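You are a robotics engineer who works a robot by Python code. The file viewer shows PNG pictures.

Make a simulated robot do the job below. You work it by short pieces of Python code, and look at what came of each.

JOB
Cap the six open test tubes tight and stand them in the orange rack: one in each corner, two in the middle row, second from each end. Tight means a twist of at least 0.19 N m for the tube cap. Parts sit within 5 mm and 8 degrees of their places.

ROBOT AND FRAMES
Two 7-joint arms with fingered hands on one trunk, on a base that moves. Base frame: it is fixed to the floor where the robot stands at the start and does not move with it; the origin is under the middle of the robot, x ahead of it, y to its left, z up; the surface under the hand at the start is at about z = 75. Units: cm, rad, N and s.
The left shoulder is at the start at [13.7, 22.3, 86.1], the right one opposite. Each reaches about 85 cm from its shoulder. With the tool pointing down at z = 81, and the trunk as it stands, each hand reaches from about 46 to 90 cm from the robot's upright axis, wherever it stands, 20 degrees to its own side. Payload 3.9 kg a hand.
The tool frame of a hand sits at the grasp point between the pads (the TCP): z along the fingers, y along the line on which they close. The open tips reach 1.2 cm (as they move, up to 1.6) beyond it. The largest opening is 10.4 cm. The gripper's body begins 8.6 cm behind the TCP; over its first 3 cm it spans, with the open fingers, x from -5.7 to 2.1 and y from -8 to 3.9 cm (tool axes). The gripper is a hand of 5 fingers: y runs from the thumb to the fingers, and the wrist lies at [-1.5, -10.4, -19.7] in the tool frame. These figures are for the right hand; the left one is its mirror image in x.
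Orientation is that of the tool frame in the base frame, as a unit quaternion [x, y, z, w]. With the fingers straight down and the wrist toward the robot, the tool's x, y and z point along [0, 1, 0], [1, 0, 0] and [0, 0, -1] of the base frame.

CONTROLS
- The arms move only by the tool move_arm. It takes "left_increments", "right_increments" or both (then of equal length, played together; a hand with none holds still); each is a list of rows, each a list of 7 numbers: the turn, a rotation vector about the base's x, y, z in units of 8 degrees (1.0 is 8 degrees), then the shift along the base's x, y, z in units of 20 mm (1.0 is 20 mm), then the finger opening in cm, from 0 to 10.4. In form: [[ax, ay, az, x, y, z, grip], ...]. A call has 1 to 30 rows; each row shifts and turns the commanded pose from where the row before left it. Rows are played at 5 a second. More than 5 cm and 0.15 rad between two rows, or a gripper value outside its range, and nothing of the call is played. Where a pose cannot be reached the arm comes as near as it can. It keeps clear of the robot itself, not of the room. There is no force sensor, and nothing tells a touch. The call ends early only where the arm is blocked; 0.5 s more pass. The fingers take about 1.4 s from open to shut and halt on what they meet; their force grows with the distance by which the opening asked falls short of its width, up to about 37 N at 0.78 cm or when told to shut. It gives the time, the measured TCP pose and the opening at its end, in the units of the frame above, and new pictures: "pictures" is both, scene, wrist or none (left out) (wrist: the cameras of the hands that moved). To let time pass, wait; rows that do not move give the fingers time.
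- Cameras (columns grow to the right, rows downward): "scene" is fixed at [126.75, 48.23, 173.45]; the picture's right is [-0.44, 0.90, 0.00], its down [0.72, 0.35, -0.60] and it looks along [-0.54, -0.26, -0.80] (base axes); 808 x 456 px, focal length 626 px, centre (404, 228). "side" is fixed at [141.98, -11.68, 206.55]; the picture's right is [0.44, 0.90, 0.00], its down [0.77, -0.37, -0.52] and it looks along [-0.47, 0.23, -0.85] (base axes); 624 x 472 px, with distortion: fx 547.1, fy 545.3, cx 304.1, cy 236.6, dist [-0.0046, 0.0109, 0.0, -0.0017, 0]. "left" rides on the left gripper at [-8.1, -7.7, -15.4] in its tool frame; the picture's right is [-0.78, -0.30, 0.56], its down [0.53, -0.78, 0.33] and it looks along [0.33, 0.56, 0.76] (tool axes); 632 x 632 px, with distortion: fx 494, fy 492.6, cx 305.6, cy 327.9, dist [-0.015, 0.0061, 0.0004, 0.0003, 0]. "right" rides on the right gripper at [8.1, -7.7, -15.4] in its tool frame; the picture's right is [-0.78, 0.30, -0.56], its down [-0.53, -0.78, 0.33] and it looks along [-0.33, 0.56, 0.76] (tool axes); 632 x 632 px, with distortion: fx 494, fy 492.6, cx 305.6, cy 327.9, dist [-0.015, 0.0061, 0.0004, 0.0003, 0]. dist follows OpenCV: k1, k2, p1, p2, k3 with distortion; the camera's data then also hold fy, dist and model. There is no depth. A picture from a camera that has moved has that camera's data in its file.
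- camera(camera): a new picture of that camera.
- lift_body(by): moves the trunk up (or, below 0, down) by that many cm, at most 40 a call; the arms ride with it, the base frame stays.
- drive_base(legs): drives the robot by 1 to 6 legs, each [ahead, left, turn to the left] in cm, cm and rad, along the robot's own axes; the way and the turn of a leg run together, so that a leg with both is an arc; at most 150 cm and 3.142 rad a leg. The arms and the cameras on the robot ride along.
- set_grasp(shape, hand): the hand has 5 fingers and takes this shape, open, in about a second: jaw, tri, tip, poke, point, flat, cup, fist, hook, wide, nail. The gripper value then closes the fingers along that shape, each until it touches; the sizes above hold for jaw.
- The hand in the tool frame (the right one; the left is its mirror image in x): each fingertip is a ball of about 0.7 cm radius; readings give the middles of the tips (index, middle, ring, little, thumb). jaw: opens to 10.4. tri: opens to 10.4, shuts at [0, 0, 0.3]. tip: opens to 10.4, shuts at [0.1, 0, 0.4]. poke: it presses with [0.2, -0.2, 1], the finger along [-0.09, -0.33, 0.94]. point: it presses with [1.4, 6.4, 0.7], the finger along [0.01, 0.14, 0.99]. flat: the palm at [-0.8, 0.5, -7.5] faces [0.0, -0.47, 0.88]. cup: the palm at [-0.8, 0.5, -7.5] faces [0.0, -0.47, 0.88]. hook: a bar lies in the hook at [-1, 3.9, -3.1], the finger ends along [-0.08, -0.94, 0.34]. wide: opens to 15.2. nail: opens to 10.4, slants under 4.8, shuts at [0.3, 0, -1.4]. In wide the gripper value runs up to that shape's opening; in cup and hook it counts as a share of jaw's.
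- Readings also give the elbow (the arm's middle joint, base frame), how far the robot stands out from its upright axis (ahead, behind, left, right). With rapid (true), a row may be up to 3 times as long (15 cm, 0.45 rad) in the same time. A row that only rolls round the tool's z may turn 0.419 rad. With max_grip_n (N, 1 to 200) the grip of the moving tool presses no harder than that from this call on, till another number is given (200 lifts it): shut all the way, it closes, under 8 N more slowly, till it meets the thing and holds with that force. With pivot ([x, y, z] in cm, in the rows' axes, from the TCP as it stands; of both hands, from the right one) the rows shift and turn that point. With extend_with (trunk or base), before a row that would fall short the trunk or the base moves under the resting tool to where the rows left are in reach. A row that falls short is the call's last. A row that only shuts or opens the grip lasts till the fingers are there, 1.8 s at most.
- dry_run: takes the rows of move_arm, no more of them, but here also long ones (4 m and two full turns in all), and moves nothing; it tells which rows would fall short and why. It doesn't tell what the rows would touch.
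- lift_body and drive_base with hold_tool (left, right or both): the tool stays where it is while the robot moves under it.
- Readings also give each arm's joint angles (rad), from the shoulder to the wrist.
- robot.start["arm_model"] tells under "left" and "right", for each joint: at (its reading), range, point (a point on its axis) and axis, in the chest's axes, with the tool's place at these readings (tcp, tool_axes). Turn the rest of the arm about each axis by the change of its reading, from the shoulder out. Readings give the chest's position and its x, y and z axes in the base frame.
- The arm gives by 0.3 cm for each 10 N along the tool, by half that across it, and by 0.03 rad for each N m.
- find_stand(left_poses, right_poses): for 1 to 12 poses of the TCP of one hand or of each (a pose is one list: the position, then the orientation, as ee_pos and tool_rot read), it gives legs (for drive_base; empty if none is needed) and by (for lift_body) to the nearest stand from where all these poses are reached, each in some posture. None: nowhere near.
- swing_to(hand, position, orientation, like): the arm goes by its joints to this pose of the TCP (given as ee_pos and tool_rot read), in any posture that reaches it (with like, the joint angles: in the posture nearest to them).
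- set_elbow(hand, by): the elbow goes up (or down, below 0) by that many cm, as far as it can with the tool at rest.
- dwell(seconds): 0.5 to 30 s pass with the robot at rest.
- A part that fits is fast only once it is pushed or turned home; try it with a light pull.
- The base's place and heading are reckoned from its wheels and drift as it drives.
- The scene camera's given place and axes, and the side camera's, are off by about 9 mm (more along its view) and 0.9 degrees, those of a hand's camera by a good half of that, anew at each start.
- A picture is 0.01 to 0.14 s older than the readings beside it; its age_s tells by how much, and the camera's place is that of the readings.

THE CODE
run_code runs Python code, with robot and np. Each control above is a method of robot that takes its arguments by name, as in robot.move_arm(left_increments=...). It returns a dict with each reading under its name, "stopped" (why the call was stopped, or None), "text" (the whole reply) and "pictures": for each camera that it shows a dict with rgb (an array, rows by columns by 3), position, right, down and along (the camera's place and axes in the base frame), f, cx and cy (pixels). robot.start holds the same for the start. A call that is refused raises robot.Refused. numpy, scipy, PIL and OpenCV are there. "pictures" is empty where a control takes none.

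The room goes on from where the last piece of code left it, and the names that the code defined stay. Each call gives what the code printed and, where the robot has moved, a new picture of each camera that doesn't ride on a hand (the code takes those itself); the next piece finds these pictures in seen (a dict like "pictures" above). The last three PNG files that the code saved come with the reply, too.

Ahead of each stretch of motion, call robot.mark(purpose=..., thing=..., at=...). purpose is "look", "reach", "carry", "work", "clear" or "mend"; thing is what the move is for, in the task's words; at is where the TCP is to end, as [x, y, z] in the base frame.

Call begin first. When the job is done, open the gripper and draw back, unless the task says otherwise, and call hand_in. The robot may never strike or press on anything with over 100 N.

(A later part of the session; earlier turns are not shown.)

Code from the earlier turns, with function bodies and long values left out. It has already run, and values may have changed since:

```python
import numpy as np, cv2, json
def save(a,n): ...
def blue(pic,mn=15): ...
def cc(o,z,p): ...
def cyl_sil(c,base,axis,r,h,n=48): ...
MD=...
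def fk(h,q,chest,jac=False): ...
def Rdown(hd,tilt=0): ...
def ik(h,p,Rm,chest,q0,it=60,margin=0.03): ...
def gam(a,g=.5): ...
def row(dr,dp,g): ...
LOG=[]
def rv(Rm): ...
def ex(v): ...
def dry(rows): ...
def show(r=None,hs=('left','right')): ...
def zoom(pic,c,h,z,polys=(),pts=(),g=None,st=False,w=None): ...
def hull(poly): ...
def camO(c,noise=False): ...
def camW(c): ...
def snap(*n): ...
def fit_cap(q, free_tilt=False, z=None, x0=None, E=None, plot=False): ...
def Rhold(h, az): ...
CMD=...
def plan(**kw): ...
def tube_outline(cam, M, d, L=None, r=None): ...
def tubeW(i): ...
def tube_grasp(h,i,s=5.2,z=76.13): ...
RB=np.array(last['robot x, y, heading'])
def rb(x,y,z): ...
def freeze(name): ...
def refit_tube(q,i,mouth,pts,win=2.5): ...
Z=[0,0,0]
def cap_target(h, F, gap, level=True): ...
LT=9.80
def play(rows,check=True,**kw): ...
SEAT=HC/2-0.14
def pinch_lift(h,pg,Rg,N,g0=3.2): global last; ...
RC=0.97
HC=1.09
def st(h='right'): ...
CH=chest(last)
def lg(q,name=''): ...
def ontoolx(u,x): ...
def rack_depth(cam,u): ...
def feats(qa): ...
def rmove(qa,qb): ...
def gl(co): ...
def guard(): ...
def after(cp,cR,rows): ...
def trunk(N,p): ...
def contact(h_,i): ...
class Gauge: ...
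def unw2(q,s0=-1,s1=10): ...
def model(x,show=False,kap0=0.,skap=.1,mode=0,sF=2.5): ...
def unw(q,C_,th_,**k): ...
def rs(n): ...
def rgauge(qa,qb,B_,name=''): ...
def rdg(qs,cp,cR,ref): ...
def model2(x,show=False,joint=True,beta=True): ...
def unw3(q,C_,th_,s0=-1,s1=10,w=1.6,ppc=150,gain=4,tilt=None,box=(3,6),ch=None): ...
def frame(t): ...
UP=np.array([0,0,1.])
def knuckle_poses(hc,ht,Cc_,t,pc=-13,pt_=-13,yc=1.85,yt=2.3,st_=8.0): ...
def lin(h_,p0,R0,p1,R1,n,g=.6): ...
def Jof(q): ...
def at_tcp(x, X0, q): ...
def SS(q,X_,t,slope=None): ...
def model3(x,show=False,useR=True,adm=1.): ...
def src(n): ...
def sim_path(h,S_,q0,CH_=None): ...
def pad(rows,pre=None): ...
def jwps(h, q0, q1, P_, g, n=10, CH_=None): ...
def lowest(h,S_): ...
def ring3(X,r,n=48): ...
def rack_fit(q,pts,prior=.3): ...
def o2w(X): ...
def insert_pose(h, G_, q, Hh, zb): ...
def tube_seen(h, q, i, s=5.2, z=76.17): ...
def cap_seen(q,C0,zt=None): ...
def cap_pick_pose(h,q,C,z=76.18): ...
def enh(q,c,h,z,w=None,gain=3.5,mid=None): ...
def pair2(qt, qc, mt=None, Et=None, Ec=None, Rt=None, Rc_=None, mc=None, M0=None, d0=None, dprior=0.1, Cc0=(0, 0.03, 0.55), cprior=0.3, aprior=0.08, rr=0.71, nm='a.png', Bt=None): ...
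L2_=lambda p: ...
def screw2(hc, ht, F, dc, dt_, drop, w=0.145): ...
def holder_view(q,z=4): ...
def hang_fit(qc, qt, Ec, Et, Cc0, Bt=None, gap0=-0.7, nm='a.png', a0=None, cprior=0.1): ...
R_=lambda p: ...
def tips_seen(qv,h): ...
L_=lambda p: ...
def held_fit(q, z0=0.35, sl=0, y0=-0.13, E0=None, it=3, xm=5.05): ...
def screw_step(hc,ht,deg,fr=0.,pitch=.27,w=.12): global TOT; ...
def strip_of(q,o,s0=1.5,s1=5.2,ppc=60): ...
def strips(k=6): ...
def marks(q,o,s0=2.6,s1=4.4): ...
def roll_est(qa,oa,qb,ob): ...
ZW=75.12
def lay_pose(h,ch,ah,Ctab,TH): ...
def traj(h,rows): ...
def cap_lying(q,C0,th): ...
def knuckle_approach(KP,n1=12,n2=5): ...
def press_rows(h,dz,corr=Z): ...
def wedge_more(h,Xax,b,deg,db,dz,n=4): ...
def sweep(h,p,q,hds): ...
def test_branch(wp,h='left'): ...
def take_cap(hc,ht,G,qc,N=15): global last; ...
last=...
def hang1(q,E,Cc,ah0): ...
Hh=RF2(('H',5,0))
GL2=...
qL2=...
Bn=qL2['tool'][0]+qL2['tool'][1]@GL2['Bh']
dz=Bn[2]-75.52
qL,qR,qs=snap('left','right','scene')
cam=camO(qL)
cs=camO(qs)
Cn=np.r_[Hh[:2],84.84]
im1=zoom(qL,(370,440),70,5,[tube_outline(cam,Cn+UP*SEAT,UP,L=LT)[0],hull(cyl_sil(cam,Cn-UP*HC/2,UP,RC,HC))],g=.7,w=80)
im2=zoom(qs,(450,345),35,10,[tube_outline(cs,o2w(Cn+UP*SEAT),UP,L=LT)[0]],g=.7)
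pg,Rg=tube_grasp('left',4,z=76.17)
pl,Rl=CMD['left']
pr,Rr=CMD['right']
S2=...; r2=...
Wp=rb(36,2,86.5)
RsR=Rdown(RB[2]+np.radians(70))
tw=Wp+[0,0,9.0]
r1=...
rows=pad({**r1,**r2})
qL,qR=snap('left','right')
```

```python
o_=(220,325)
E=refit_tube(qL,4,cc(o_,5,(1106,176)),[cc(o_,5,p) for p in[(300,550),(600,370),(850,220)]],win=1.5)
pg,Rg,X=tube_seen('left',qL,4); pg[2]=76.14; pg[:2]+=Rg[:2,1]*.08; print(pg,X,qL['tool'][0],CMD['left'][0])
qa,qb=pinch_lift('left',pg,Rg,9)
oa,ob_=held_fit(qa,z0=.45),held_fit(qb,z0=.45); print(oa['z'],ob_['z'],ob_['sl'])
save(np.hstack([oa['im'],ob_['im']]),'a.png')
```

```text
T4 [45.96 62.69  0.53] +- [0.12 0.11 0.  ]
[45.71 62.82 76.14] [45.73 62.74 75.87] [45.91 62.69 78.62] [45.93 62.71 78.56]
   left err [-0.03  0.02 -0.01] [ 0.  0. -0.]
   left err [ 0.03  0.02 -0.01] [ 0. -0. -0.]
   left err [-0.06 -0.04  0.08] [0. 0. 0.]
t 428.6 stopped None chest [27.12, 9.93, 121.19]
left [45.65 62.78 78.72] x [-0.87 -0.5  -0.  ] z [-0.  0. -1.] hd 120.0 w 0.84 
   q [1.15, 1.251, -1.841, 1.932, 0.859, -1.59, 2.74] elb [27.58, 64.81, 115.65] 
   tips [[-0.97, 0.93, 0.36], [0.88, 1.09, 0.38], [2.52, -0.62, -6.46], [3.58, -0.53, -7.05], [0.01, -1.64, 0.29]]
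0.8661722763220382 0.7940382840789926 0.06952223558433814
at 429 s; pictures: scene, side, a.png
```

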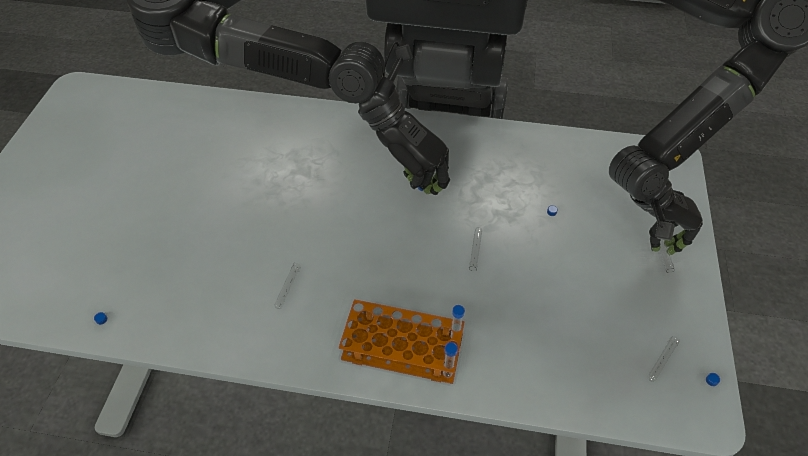

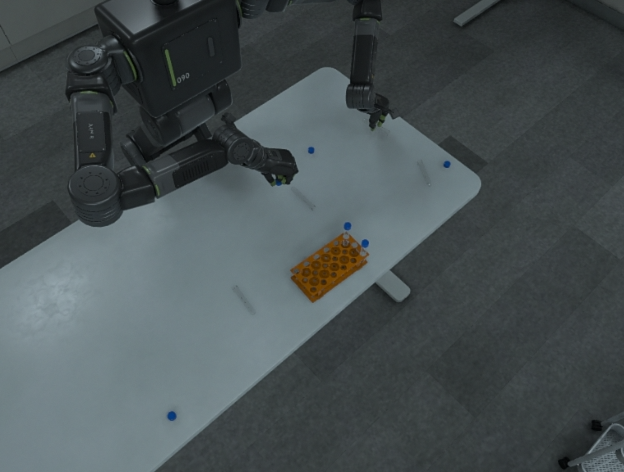

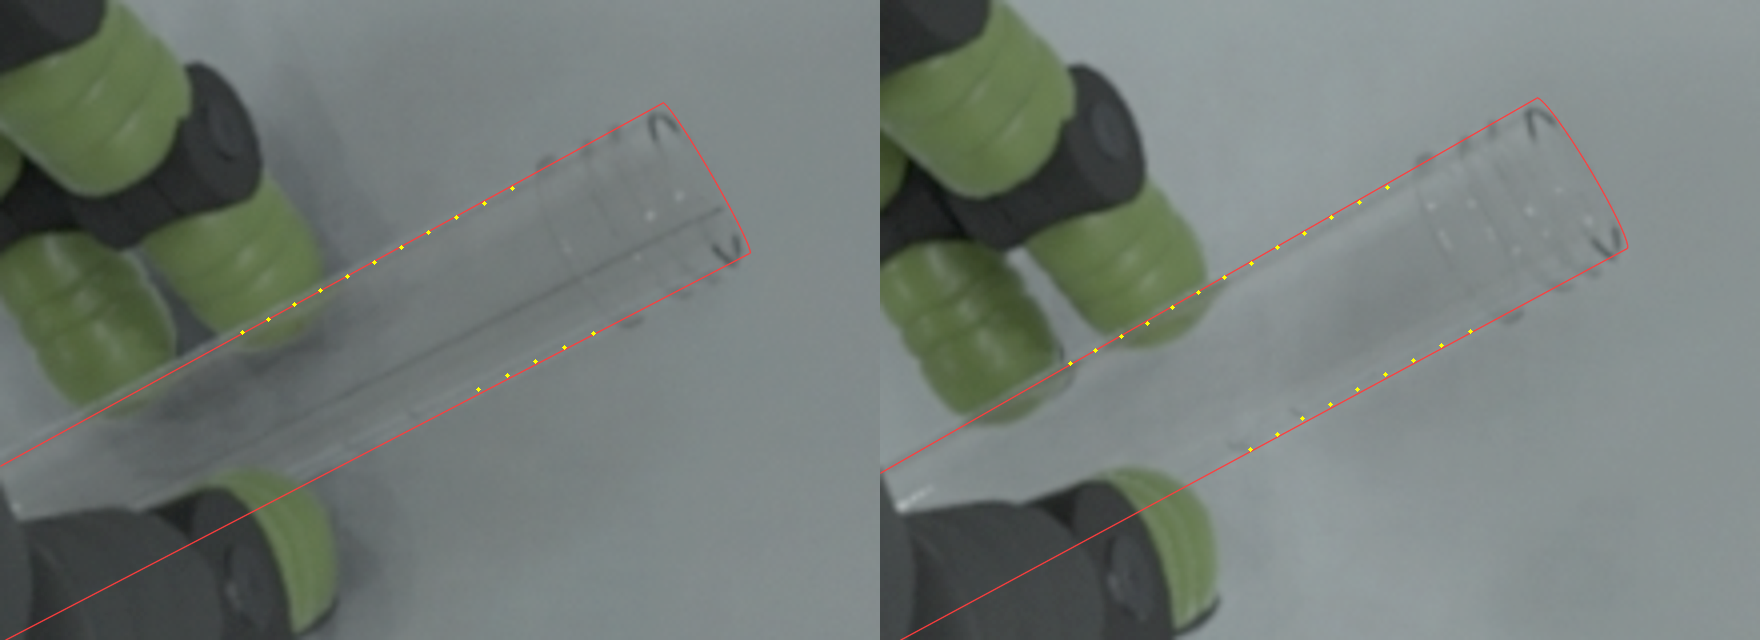

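```python
import linecache
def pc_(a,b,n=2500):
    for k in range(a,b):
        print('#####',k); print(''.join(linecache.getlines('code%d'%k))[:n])
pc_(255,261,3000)
```

```text
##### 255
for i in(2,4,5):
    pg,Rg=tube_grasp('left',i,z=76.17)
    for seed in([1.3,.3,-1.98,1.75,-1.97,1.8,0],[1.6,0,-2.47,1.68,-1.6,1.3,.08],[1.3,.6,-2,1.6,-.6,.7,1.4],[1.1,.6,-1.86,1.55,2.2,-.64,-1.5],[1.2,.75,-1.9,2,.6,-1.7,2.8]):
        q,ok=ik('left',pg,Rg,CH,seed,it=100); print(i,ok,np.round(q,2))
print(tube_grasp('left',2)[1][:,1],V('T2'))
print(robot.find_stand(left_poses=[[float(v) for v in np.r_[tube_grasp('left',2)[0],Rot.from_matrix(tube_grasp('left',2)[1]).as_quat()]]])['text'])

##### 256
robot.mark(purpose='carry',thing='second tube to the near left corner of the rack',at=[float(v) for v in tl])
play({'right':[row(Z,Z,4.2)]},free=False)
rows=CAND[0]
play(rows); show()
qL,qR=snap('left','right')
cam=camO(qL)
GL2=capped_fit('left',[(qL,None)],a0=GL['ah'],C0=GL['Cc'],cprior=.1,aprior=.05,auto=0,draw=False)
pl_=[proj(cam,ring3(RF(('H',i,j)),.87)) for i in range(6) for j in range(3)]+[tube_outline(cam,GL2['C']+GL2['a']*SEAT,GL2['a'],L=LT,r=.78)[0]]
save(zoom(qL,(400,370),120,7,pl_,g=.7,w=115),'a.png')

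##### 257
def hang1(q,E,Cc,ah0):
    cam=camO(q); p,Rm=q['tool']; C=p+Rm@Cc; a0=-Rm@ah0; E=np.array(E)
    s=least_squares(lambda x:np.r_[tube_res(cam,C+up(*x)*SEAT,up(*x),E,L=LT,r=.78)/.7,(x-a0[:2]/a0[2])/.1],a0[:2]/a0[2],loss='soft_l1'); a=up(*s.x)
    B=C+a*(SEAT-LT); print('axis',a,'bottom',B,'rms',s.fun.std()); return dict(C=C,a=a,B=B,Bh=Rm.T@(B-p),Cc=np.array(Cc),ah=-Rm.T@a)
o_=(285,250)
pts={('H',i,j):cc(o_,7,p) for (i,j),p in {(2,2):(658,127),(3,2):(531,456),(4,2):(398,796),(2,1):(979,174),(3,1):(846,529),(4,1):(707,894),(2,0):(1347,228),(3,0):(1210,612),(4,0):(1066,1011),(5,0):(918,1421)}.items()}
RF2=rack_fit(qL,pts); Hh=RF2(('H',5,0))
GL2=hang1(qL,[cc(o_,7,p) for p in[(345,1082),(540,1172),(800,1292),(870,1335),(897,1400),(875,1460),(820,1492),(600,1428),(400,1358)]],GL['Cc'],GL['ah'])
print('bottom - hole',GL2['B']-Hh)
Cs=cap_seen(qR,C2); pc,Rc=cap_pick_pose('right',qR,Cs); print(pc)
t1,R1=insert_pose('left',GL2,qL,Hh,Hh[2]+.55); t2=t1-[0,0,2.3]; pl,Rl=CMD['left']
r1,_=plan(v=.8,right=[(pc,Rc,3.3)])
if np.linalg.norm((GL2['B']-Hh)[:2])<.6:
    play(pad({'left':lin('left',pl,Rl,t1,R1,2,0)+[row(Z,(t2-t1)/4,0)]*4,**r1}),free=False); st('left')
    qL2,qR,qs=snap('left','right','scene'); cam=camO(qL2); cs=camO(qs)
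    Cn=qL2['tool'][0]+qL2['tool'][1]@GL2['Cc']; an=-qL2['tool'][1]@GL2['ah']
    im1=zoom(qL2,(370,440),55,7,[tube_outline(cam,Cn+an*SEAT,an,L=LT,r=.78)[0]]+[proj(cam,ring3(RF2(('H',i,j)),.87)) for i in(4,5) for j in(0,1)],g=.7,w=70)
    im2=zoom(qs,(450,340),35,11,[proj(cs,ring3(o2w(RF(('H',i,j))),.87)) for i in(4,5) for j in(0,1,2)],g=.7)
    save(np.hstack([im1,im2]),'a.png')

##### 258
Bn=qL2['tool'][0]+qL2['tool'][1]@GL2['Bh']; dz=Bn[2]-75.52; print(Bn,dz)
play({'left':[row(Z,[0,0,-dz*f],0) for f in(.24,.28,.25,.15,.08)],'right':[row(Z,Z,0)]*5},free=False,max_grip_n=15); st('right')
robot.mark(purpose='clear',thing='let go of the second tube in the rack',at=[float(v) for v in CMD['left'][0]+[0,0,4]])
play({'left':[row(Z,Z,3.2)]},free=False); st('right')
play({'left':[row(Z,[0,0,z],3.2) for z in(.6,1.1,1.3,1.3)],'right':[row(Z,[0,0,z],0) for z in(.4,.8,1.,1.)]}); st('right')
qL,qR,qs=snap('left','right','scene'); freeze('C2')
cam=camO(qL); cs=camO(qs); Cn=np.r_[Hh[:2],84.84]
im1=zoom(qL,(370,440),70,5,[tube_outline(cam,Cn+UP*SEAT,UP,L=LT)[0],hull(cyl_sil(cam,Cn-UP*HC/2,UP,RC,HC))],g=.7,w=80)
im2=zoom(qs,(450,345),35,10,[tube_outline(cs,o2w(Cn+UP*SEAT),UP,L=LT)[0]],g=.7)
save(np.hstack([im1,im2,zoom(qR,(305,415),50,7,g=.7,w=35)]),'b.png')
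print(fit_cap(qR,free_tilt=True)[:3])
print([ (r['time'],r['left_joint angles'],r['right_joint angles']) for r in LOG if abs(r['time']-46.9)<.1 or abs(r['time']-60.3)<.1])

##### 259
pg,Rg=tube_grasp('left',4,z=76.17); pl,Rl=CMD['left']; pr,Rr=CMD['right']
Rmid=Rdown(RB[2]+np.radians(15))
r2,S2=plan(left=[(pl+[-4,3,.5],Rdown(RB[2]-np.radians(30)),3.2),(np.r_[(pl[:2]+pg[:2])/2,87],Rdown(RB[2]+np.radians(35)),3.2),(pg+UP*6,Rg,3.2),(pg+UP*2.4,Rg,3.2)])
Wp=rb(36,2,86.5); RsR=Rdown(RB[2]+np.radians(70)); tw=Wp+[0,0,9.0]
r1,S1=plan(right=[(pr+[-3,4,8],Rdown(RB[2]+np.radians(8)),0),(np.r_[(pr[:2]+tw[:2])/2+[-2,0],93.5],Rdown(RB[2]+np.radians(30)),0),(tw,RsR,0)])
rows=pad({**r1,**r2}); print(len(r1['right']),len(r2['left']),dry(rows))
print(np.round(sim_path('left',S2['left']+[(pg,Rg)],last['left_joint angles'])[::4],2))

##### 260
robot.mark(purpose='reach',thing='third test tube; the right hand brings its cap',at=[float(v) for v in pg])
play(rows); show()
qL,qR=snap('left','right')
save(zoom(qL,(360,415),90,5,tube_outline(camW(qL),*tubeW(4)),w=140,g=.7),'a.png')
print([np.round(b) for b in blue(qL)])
at 429 s; pictures: none, as the robot has not moved
```

```python
freeze('T4')
show()
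pl,Rl=CMD['left']; q0=np.array(last['left_joint angles']); Wp=rb(36,2,86.5)
print(Wp, CMD['right'][0])
for az in(-45,-35,-55):
    Rh=Rhold('left',RB[2]+np.radians(az))
    for seed in([-.17,.44,-.5,1.8,2.42,-.28,-.59],[.5,.7,-1.5,1.8,1.6,-.63,.6],[.5,.7,-1.5,1.8,.8,-1.,2.4],[.51,.714,-1.524,1.799,1.611,-.628,2.429],[1.,1.,-1.8,1.9,1,-1,2.]):
        q1,ok=ik('left',Wp,Rh,CH,seed,it=100); print(az,ok,np.round(q1,2),np.round(fk('left',q1,CH)[2][3],0))
print(MD['left']['rg'])
```

```text
t 428.6 stopped None chest [27.12, 9.93, 121.19]
left [45.65 62.78 78.72] x [-0.87 -0.5  -0.  ] z [-0.  0. -1.] hd 120.0 w 0.84 
   q [1.15, 1.251, -1.841, 1.932, 0.859, -1.59, 2.74] elb [27.58, 64.81, 115.65] 
   tips [[-0.97, 0.93, 0.36], [0.88, 1.09, 0.38], [2.52, -0.62, -6.46], [3.58, -0.53, -7.05], [0.01, -1.64, 0.29]]
right [63.78 21.31 95.48] x [-1.    0.09  0.  ] z [-0.  0. -1.] hd 85.0 w 0.93 
   q [1.524, 0.592, -1.705, 2.086, -1.932, 0.831, -2.754] elb [68.43, -19.43, 119.42] 
   tips [[0.99, 1.16, 0.37], [-0.84, 1.13, 0.28], [-2.59, -0.39, -6.62], [-3.71, -0.65, -7.09], [-0.1, -1.44, 0.35]]
[63.85 21.31 86.5 ] [63.83 21.31 95.49]
-45 True [-0.16  0.44 -0.52  1.81  2.42 -0.26 -0.58] [18. 44. 91.]
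-45 True [-0.25  0.26 -0.31  1.81  1.92 -0.44 -0.21] [17. 38. 90.]
-45 True [-0.19  0.4  -0.47  1.81 -0.88  0.29  2.69] [18. 43. 91.]
-45 True [-0.14  0.47 -0.56  1.81 -0.58  0.24  2.44] [19. 45. 91.]
-45 True [-0.18  0.41 -0.47  1.81 -0.87  0.29  2.69] [18. 43. 91.]
-35 True [-0.29  0.3  -0.43  1.87  2.39 -0.17 -0.69] [15. 39. 90.]
-35 True [ 0.16  0.7  -1.13  1.87  1.49  0.54  0.58] [24. 52. 95.]
-35 True [-0.35  0.15 -0.29  1.87 -1.23  0.31  2.83] [15. 34. 90.]
-35 True [-0.34  0.18 -0.31  1.87 -1.18  0.28  2.79] [15. 35. 90.]
-35 True [-0.35  0.15 -0.28  1.87 -1.25  0.32  2.84] [15. 34. 90.]
-55 True [-0.02  0.54 -0.61  1.74  2.45 -0.39 -0.49] [21. 48. 92.]
-55 True [-0.06  0.48 -0.53  1.74  2.28 -0.44 -0.36] [21. 46. 91.]
-55 True [ 0.05  0.62 -0.74  1.74 -0.36  0.34  2.39] [23. 50. 94.]
-55 True [ 0.13  0.68 -0.86  1.74 -0.04  0.32  2.12] [24. 52. 95.]
-55 True [ 0.11  0.66 -0.83  1.74 -0.12  0.32  2.19] [24. 51. 94.]
[[-1.15  2.97]
 [-0.4   2.57]
 [-2.57  2.57]
 [ 0.03  2.51]
 [-2.86  2.86]
 [-2.01  2.01]
 [-3.    3.  ]]
at 429 s; pictures: none, as the robot has not moved
```

```python
def coarse(rows,m):
    rr=np.array(rows); n=len(rr); k=int(np.ceil(n/m)); o=[]
    for i in range(0,n,k):
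        Rm=np.eye(3)
        for x in rr[i:i+k]: Rm=ex(x[:3]*np.radians(8))@Rm
        o.append(row(rv(Rm),rr[i:i+k,3:6].sum(0)*2,rr[i:i+k][-1,6]))
    return o
Rh=Rhold('left',RB[2]-np.radians(45))
TH=np.radians(187); Ctab=np.array([61.7,20.8,ZW+RC])
pl_,Rl_=lay_pose('left',[-4.75,-.1,.5],[-1,-.03,0],Ctab,TH)
p1=pl+[1,-3,4]
for nm,q1 in(('a',[-.16,.44,-.52,1.81,2.42,-.26,-.58]),('b',[-.14,.47,-.56,1.81,-.58,.24,2.44]),('c',None)):
    if q1 is None: wp=[(p1,Rl,0),(Wp,Rh,0)]
    else:
        W=jwps('left',q0,q1,[pl,p1,(p1+Wp)/2+[0,0,2],Wp],0,n=12); wp=[w[:3] for w in W[:-1]]+[(Wp,Rh,0)]
    r,S=plan(left=wp,w=.125)
    r2,S2=plan(start={'left':(Wp,Rh)},left=[(pl_+UP*2,Rl_,0)])
    t=robot.dry_run(left_increments=coarse(r['left'],20)+coarse(r2['left'],8))['text']
    print(nm,len(r['left']),round(lowest('left',S['left'][3:]),1),t.split('\n')[0][:200])
    print(np.round(sim_path('left',S['left']+S2['left'],q0)[::4],2))
```

```text
a 26 80.0 every row is in reach
[[ 1.15  1.26 -1.84  1.92  0.86 -1.58  2.73  1.  ]
 [ 1.25  1.42 -1.76  2.03  1.07 -1.39  2.31  1.  ]
 [ 1.26  1.43 -1.73  2.02  1.31 -1.17  1.84  1.  ]
 [ 1.23  1.39 -1.71  1.98  1.57 -0.92  1.34  1.  ]
 [ 1.12  1.31 -1.67  1.93  1.94 -0.62  0.74  1.  ]
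 [ 0.64  1.16 -1.32  1.87  2.58 -0.36 -0.16  1.  ]
 [-0.01  0.7  -0.71  1.83  2.83 -0.24 -0.79  1.  ]
 [-0.07  0.54 -0.64  1.79  2.78 -0.24 -0.9   1.  ]
 [ 0.29  0.69 -0.92  1.65  2.6  -0.43 -0.9   1.  ]
 [ 0.63  0.71 -1.18  1.57  2.31 -0.59 -0.88  1.  ]
 [ 0.9   0.63 -1.41  1.54  1.99 -0.7  -0.86  1.  ]
 [ 1.09  0.52 -1.6   1.56  1.66 -0.79 -0.81  1.  ]]
b 21 80.0 every row is in reach
[[ 1.15  1.26 -1.84  1.92  0.86 -1.58  2.73  1.  ]
 [ 1.17  1.48 -1.83  2.23  0.65 -1.32  2.71  1.  ]
 [ 1.12  1.53 -1.86  2.36  0.37 -0.97  2.66  1.  ]
 [ 1.07  1.47 -1.89  2.34  0.02 -0.62  2.71  1.  ]
 [ 0.33  1.22 -1.17  2.16 -0.59 -0.29  2.97  1.  ]
 [-0.19  0.46 -0.47  1.86 -0.95  0.25  2.8   1.  ]
 [-0.11  0.44 -0.47  1.76 -0.98  0.43  2.7   1.  ]
 [ 0.16  0.53 -0.59  1.63 -1.13  0.69  2.57  1.  ]
 [ 0.41  0.54 -0.76  1.55 -1.34  0.9   2.46  1.  ]
 [ 0.63  0.5  -0.94  1.54 -1.6   1.05  2.36  1.  ]
 [ 0.75  0.44 -1.1   1.56 -1.82  1.15  2.29  1.  ]]
c 21 79.9 every row is in reach
[[ 1.15  1.26 -1.84  1.92  0.86 -1.58  2.73  1.  ]
 [ 1.19  1.3  -1.81  2.23  0.75 -1.58  2.83  1.  ]
 [ 1.09  1.31 -1.86  2.41  0.31 -1.3   2.96  1.  ]
 [ 0.44  1.24 -1.36  2.38 -0.22 -1.01  2.97  1.  ]
 [-0.01  0.97 -0.91  2.17 -0.69 -0.51  2.97  1.  ]
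 [-0.22  0.4  -0.43  1.85 -1.05  0.28  2.86  1.  ]
 [-0.13  0.4  -0.42  1.76 -1.07  0.47  2.75  1.  ]
 [ 0.13  0.49 -0.53  1.63 -1.2   0.73  2.6   1.  ]
 [ 0.38  0.51 -0.7   1.55 -1.39  0.94  2.47  1.  ]
 [ 0.59  0.47 -0.88  1.54 -1.64  1.1   2.36  1.  ]
 [ 0.71  0.42 -1.04  1.56 -1.85  1.19  2.28  1.  ]]
at 429 s; pictures: scene, side
```

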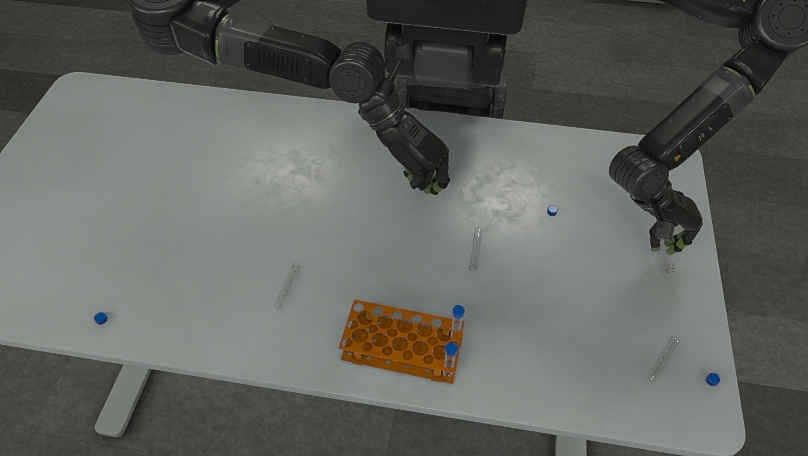

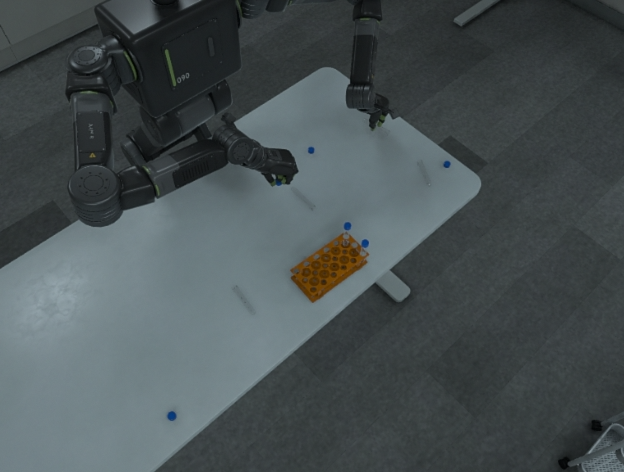

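```python
W=jwps('left',q0,[-.16,.44,-.52,1.81,2.42,-.26,-.58],[pl,p1,(p1+Wp)/2+[0,0,1.5],Wp],0,n=12); wp=[w[:3] for w in W[:-1]]+[(Wp,Rh,0)]
rows,S=plan(left=wp,w=.125)
print(np.round([p+Rm@[-5.2,0,.4] for p,Rm in traj('left',rows)][-7:],1).tolist())
robot.mark(purpose='carry',thing='third test tube, upright under its cap',at=[float(v) for v in Wp])
play(rows); show()
qL,qR=snap('left','right')
o=held_fit(qL,z0=.45,y0=-.28); print(o['z'],o['sl'],o['M'])
save(np.hstack([gam(qL['rgb'],.7),gam(qR['rgb'],.7),o['im'][:632]]),'b.png')
```

```text
[[60.5, 29.9, 90.8], [61.0, 28.3, 91.1], [61.6, 26.7, 91.3], [62.3, 25.1, 91.5], [63.0, 23.2, 91.6], [63.7, 21.7, 91.7], [64.0, 20.9, 91.7]]
   left err [-0.07  0.    0.1 ] [-0.  0.  0.]
t 434.3 stopped None chest [27.12, 9.82, 121.11]
left [63.78 21.31 86.6 ] x [-0. -0. -1.] z [ 0.39 -0.92  0.  ] hd 23.0 w 0.85 
   q [-0.166, 0.44, -0.522, 1.813, 2.435, -0.255, -0.597] elb [17.91, 44.11, 91.06] 
   tips [[-0.97, 0.93, 0.36], [0.86, 0.98, 0.37], [2.53, -0.43, -6.46], [3.73, -0.66, -7.04], [0.0, -1.55, 0.28]]
right [63.8  21.12 95.38] x [-1.    0.09  0.  ] z [-0.    0.01 -1.  ] hd 85.0 w 0.96 
   q [1.525, 0.59, -1.703, 2.086, -1.93, 0.833, -2.752] elb [68.59, -19.26, 118.85] 
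   tips [[0.99, 1.16, 0.37], [-0.84, 1.13, 0.28], [-2.59, -0.39, -6.62], [-3.71, -0.65, -7.09], [0.12, -1.46, 0.29]]
0.4250585209491948 0.11071275465259692 [63.94 20.29 91.63]
at 434 s; pictures: scene, side
```

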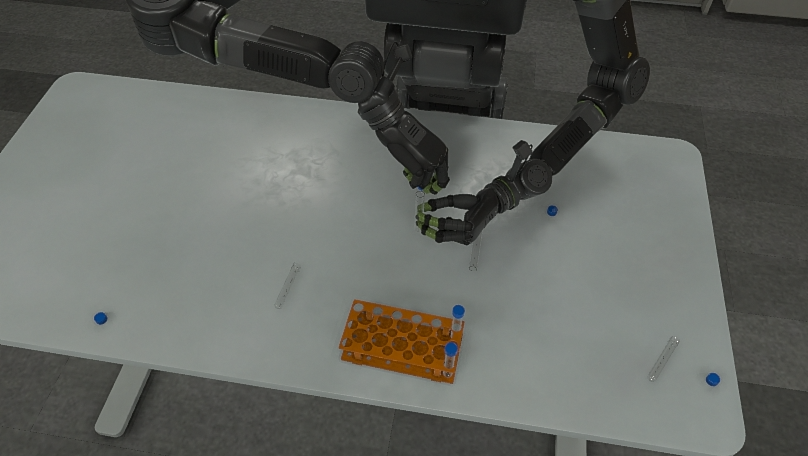

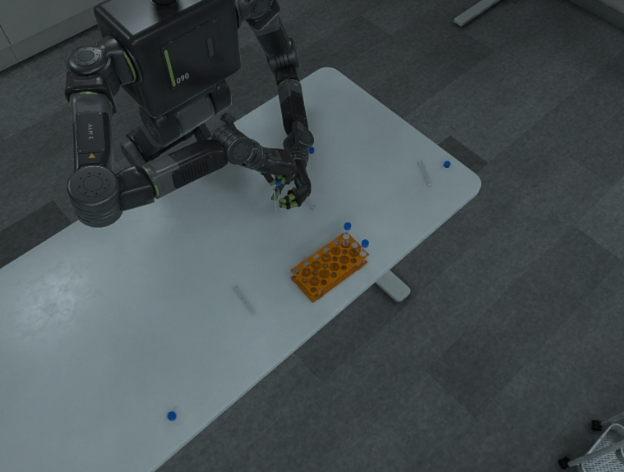

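```python
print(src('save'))
import os; print(os.getcwd(), os.listdir('.'))
save(np.hstack([gam(qL['rgb'],.7),gam(qR['rgb'],.7)]),'a.png')
save(o['im'],'b.png')
```

```text
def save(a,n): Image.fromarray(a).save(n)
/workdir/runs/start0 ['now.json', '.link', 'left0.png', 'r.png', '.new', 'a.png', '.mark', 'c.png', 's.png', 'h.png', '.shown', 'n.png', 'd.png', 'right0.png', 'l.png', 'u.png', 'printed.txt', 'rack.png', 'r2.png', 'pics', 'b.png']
at 434 s; pictures: a.png, b.png
```

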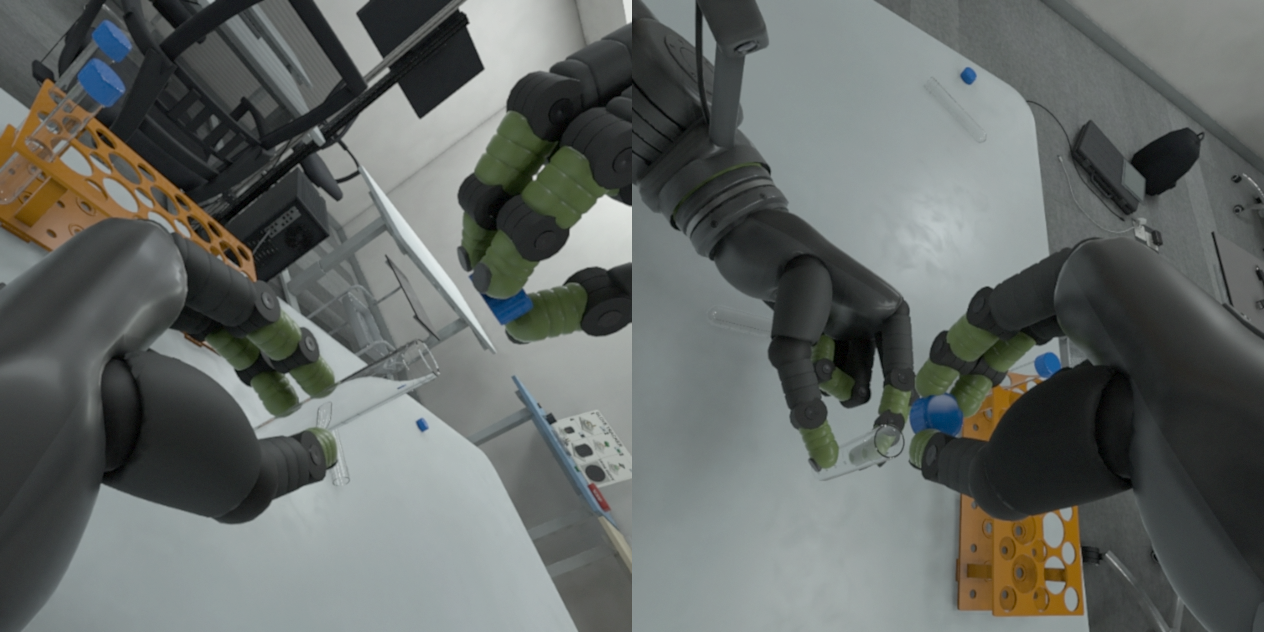

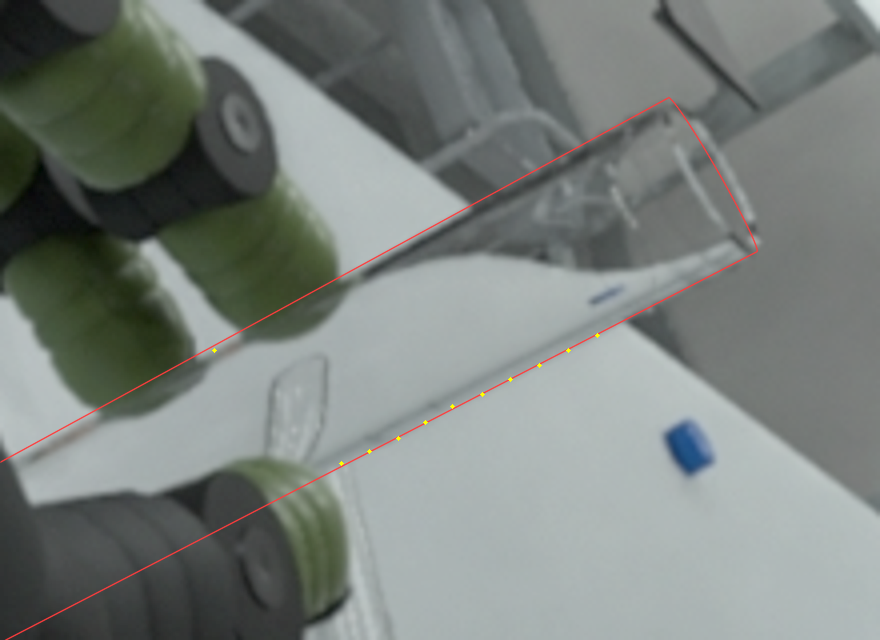

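```python
save(zoom(qL,(440,350),75,7,g=.7,w=125),'a.png')
save(zoom(qR,(250,440),55,10,g=.7,w=85),'b.png')
```

```text
at 434 s; pictures: a.png, b.png
```

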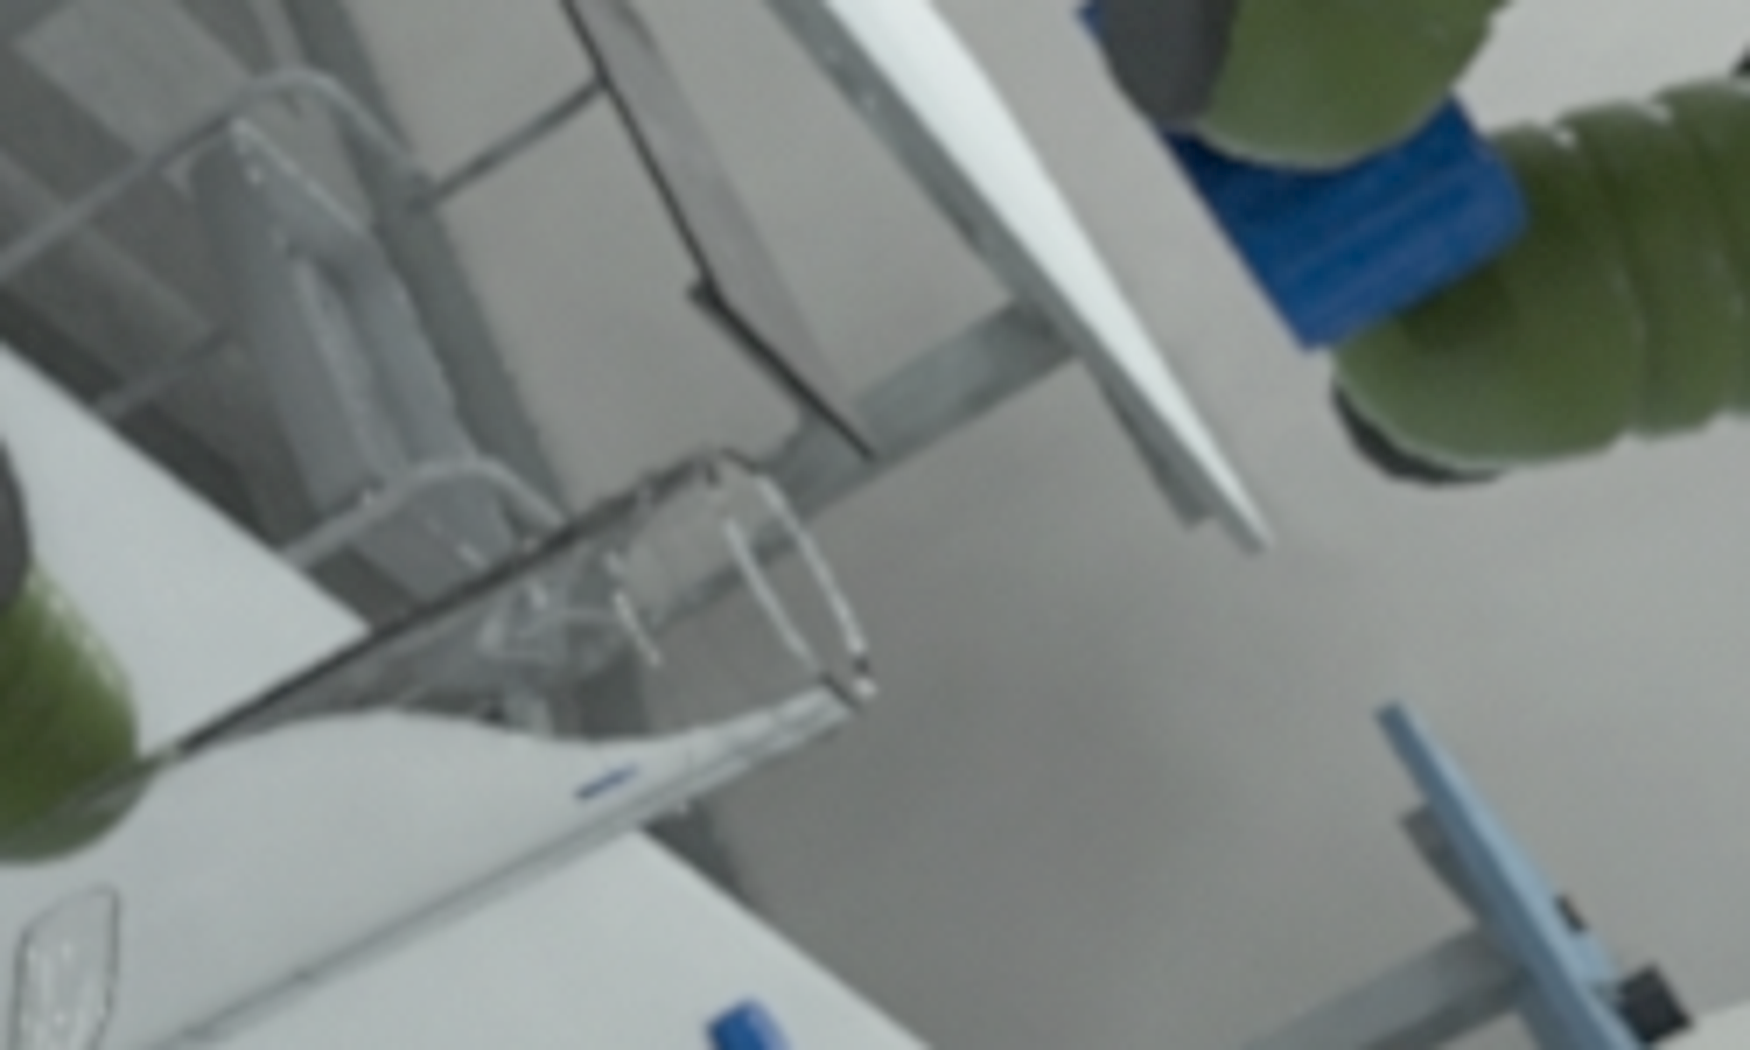

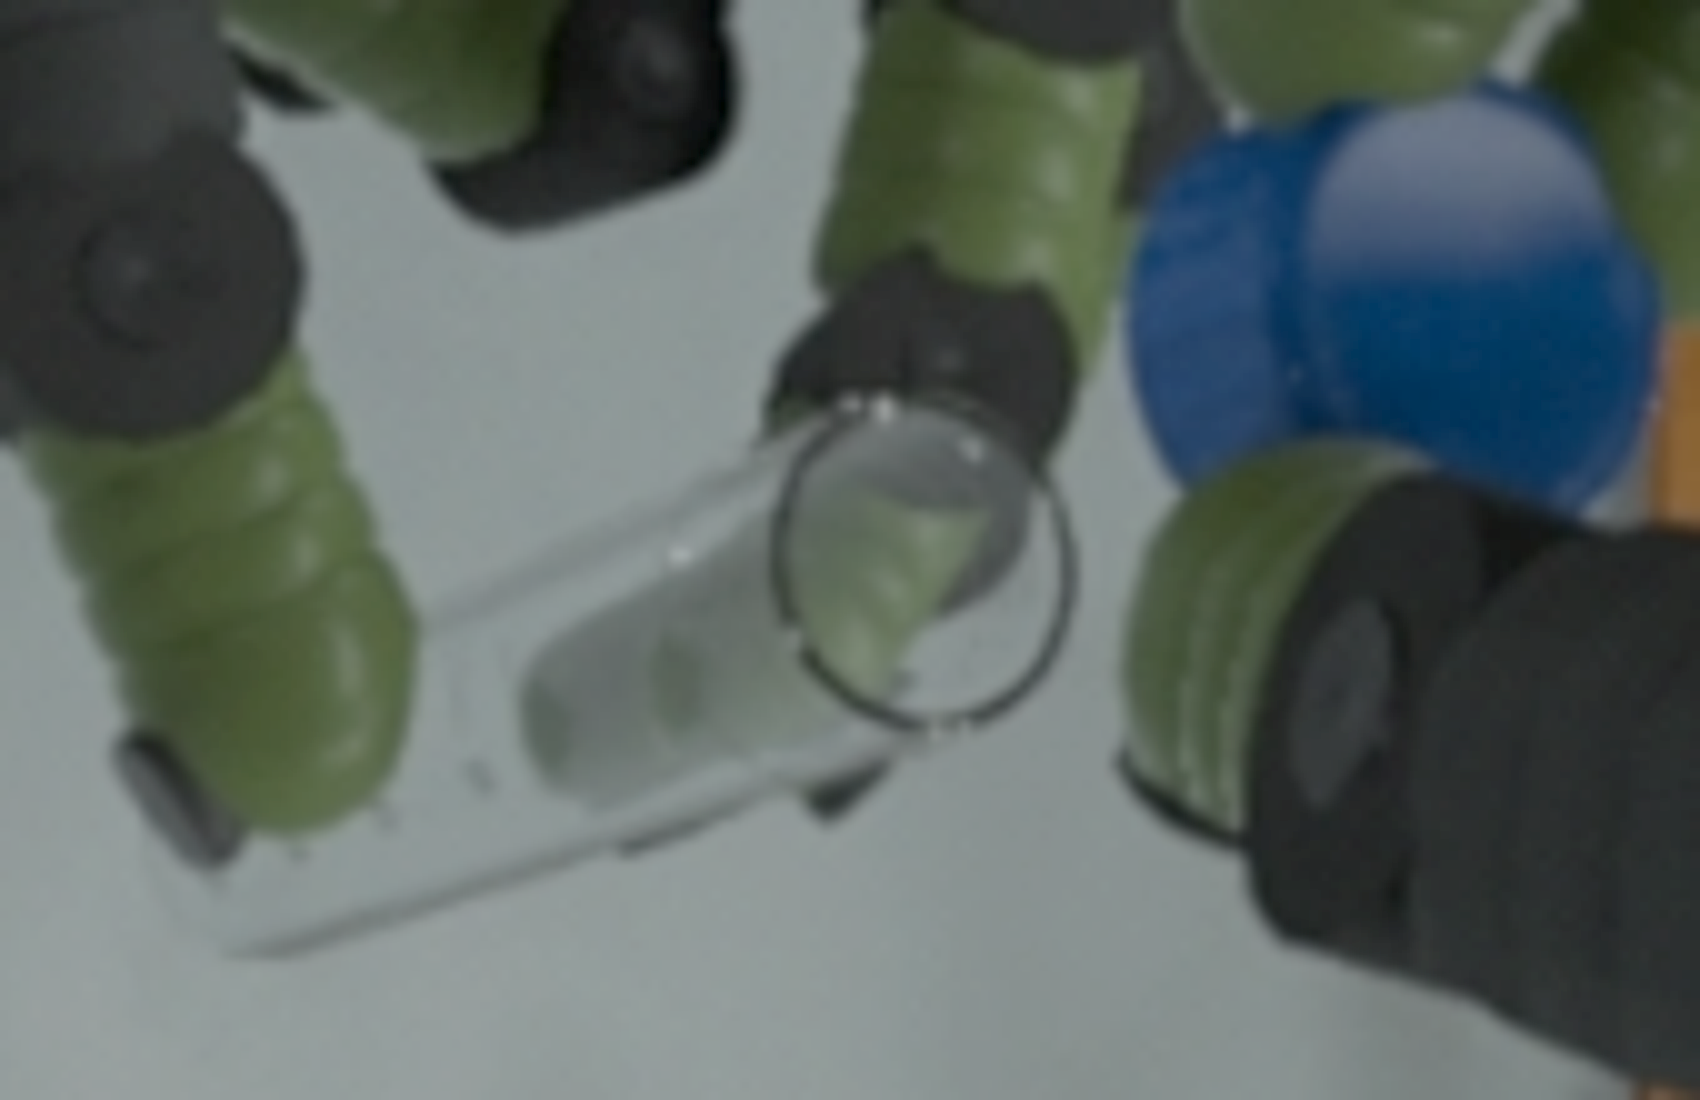

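```python
L_=lambda p:cc((315,275),7,p); R_=lambda p:cc((165,385),10,p)
Et=[L_(p) for p in[(200,728),(370,628),(560,527),(690,452),(850,716),(640,826),(420,935),(220,1040)]]
Ec=[R_(p) for p in[(440,607),(600,525),(760,445),(300,948),(480,890),(750,802)]]
Rr_=[R_(p) for p in[(779,545),(797,470),(832,422),(930,398),(1040,480),(1069,570),(1052,655),(990,713),(880,715),(812,660)]]
F=pair2(qL,qR,L_((793,574)),Et,Ec,Rc_=Rr_,M0=o['M'],d0=o['d'],dprior=.1,Cc0=(-.05,.15,.68),cprior=.2)
```

```text
mouth [63.63 20.55 91.69] d [-0.06 -0.01  1.  ] | in hand [-5.08 -0.47  0.62] [-1.   -0.06 -0.01] 
cap [63.91 21.17 94.83] a [ 0.03 -0.01  1.  ] [0.01 0.02] | in hand [-0.01  0.1   0.64] [-0.03 -0.   -1.  ] 
offset [ 0.11 -0.05  0.01 -0.   -0.    0.    0.02 -0.  ] rel sd [0.02 0.02 0.02] cost 16.8/107
rim gap 2.56 lateral [0.41 0.65 0.03] tilt deg 5.1
at 434 s; pictures: a.png
```

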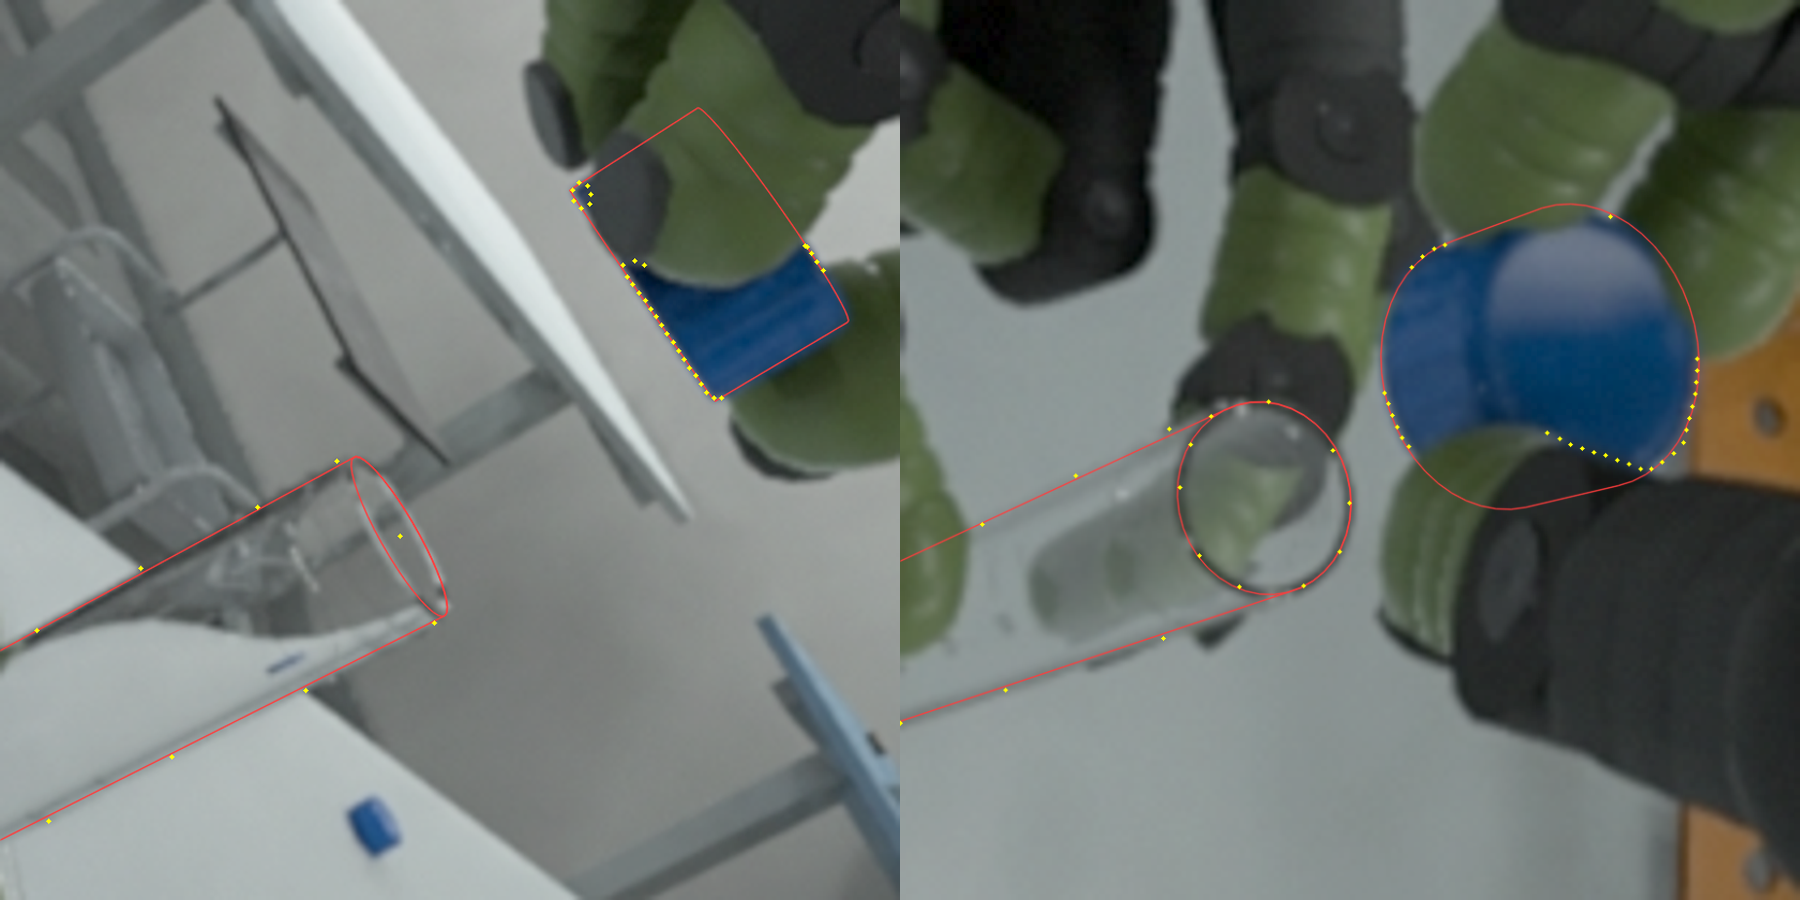

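```python
F['a']=(F['a']+-qR['tool'][1][:,2])/2; F['a']/=np.linalg.norm(F['a'])
tp,tR=cap_target('right',F,0.35); print(tp,tR[:,2])
robot.mark(purpose='carry',thing='third cap onto the tube',at=[float(v) for v in tp])
rows,S=plan(v=.8,right=[(tp,tR,0)]); play(rows,free=False)
qL0,qR0=qL,qR
qL,qR=snap('left','right'); st('left'); st('right')
save(zoom(qL,(420,360),60,8,g=.7,w=110),'a.png')
save(enh(qR,(270,430),50,10,w=80,gain=2.0),'b.png')
```

```text
[63.45 20.68 93.25] [ 0.07  0.   -1.  ]
   right err [ 0.01 -0.21 -0.1 ] [0. 0. 0.]
   left w 0.84 I [-0.97, 0.93, 0.36] M [0.9, 1.04, 0.39] T [0.0, -1.55, 0.28]
   right w 1.05 I [0.77, 1.23, 0.32] M [-0.84, 1.13, 0.28] T [0.01, -1.45, 0.24]
at 436 s; pictures: scene, side, a.png, b.png
```

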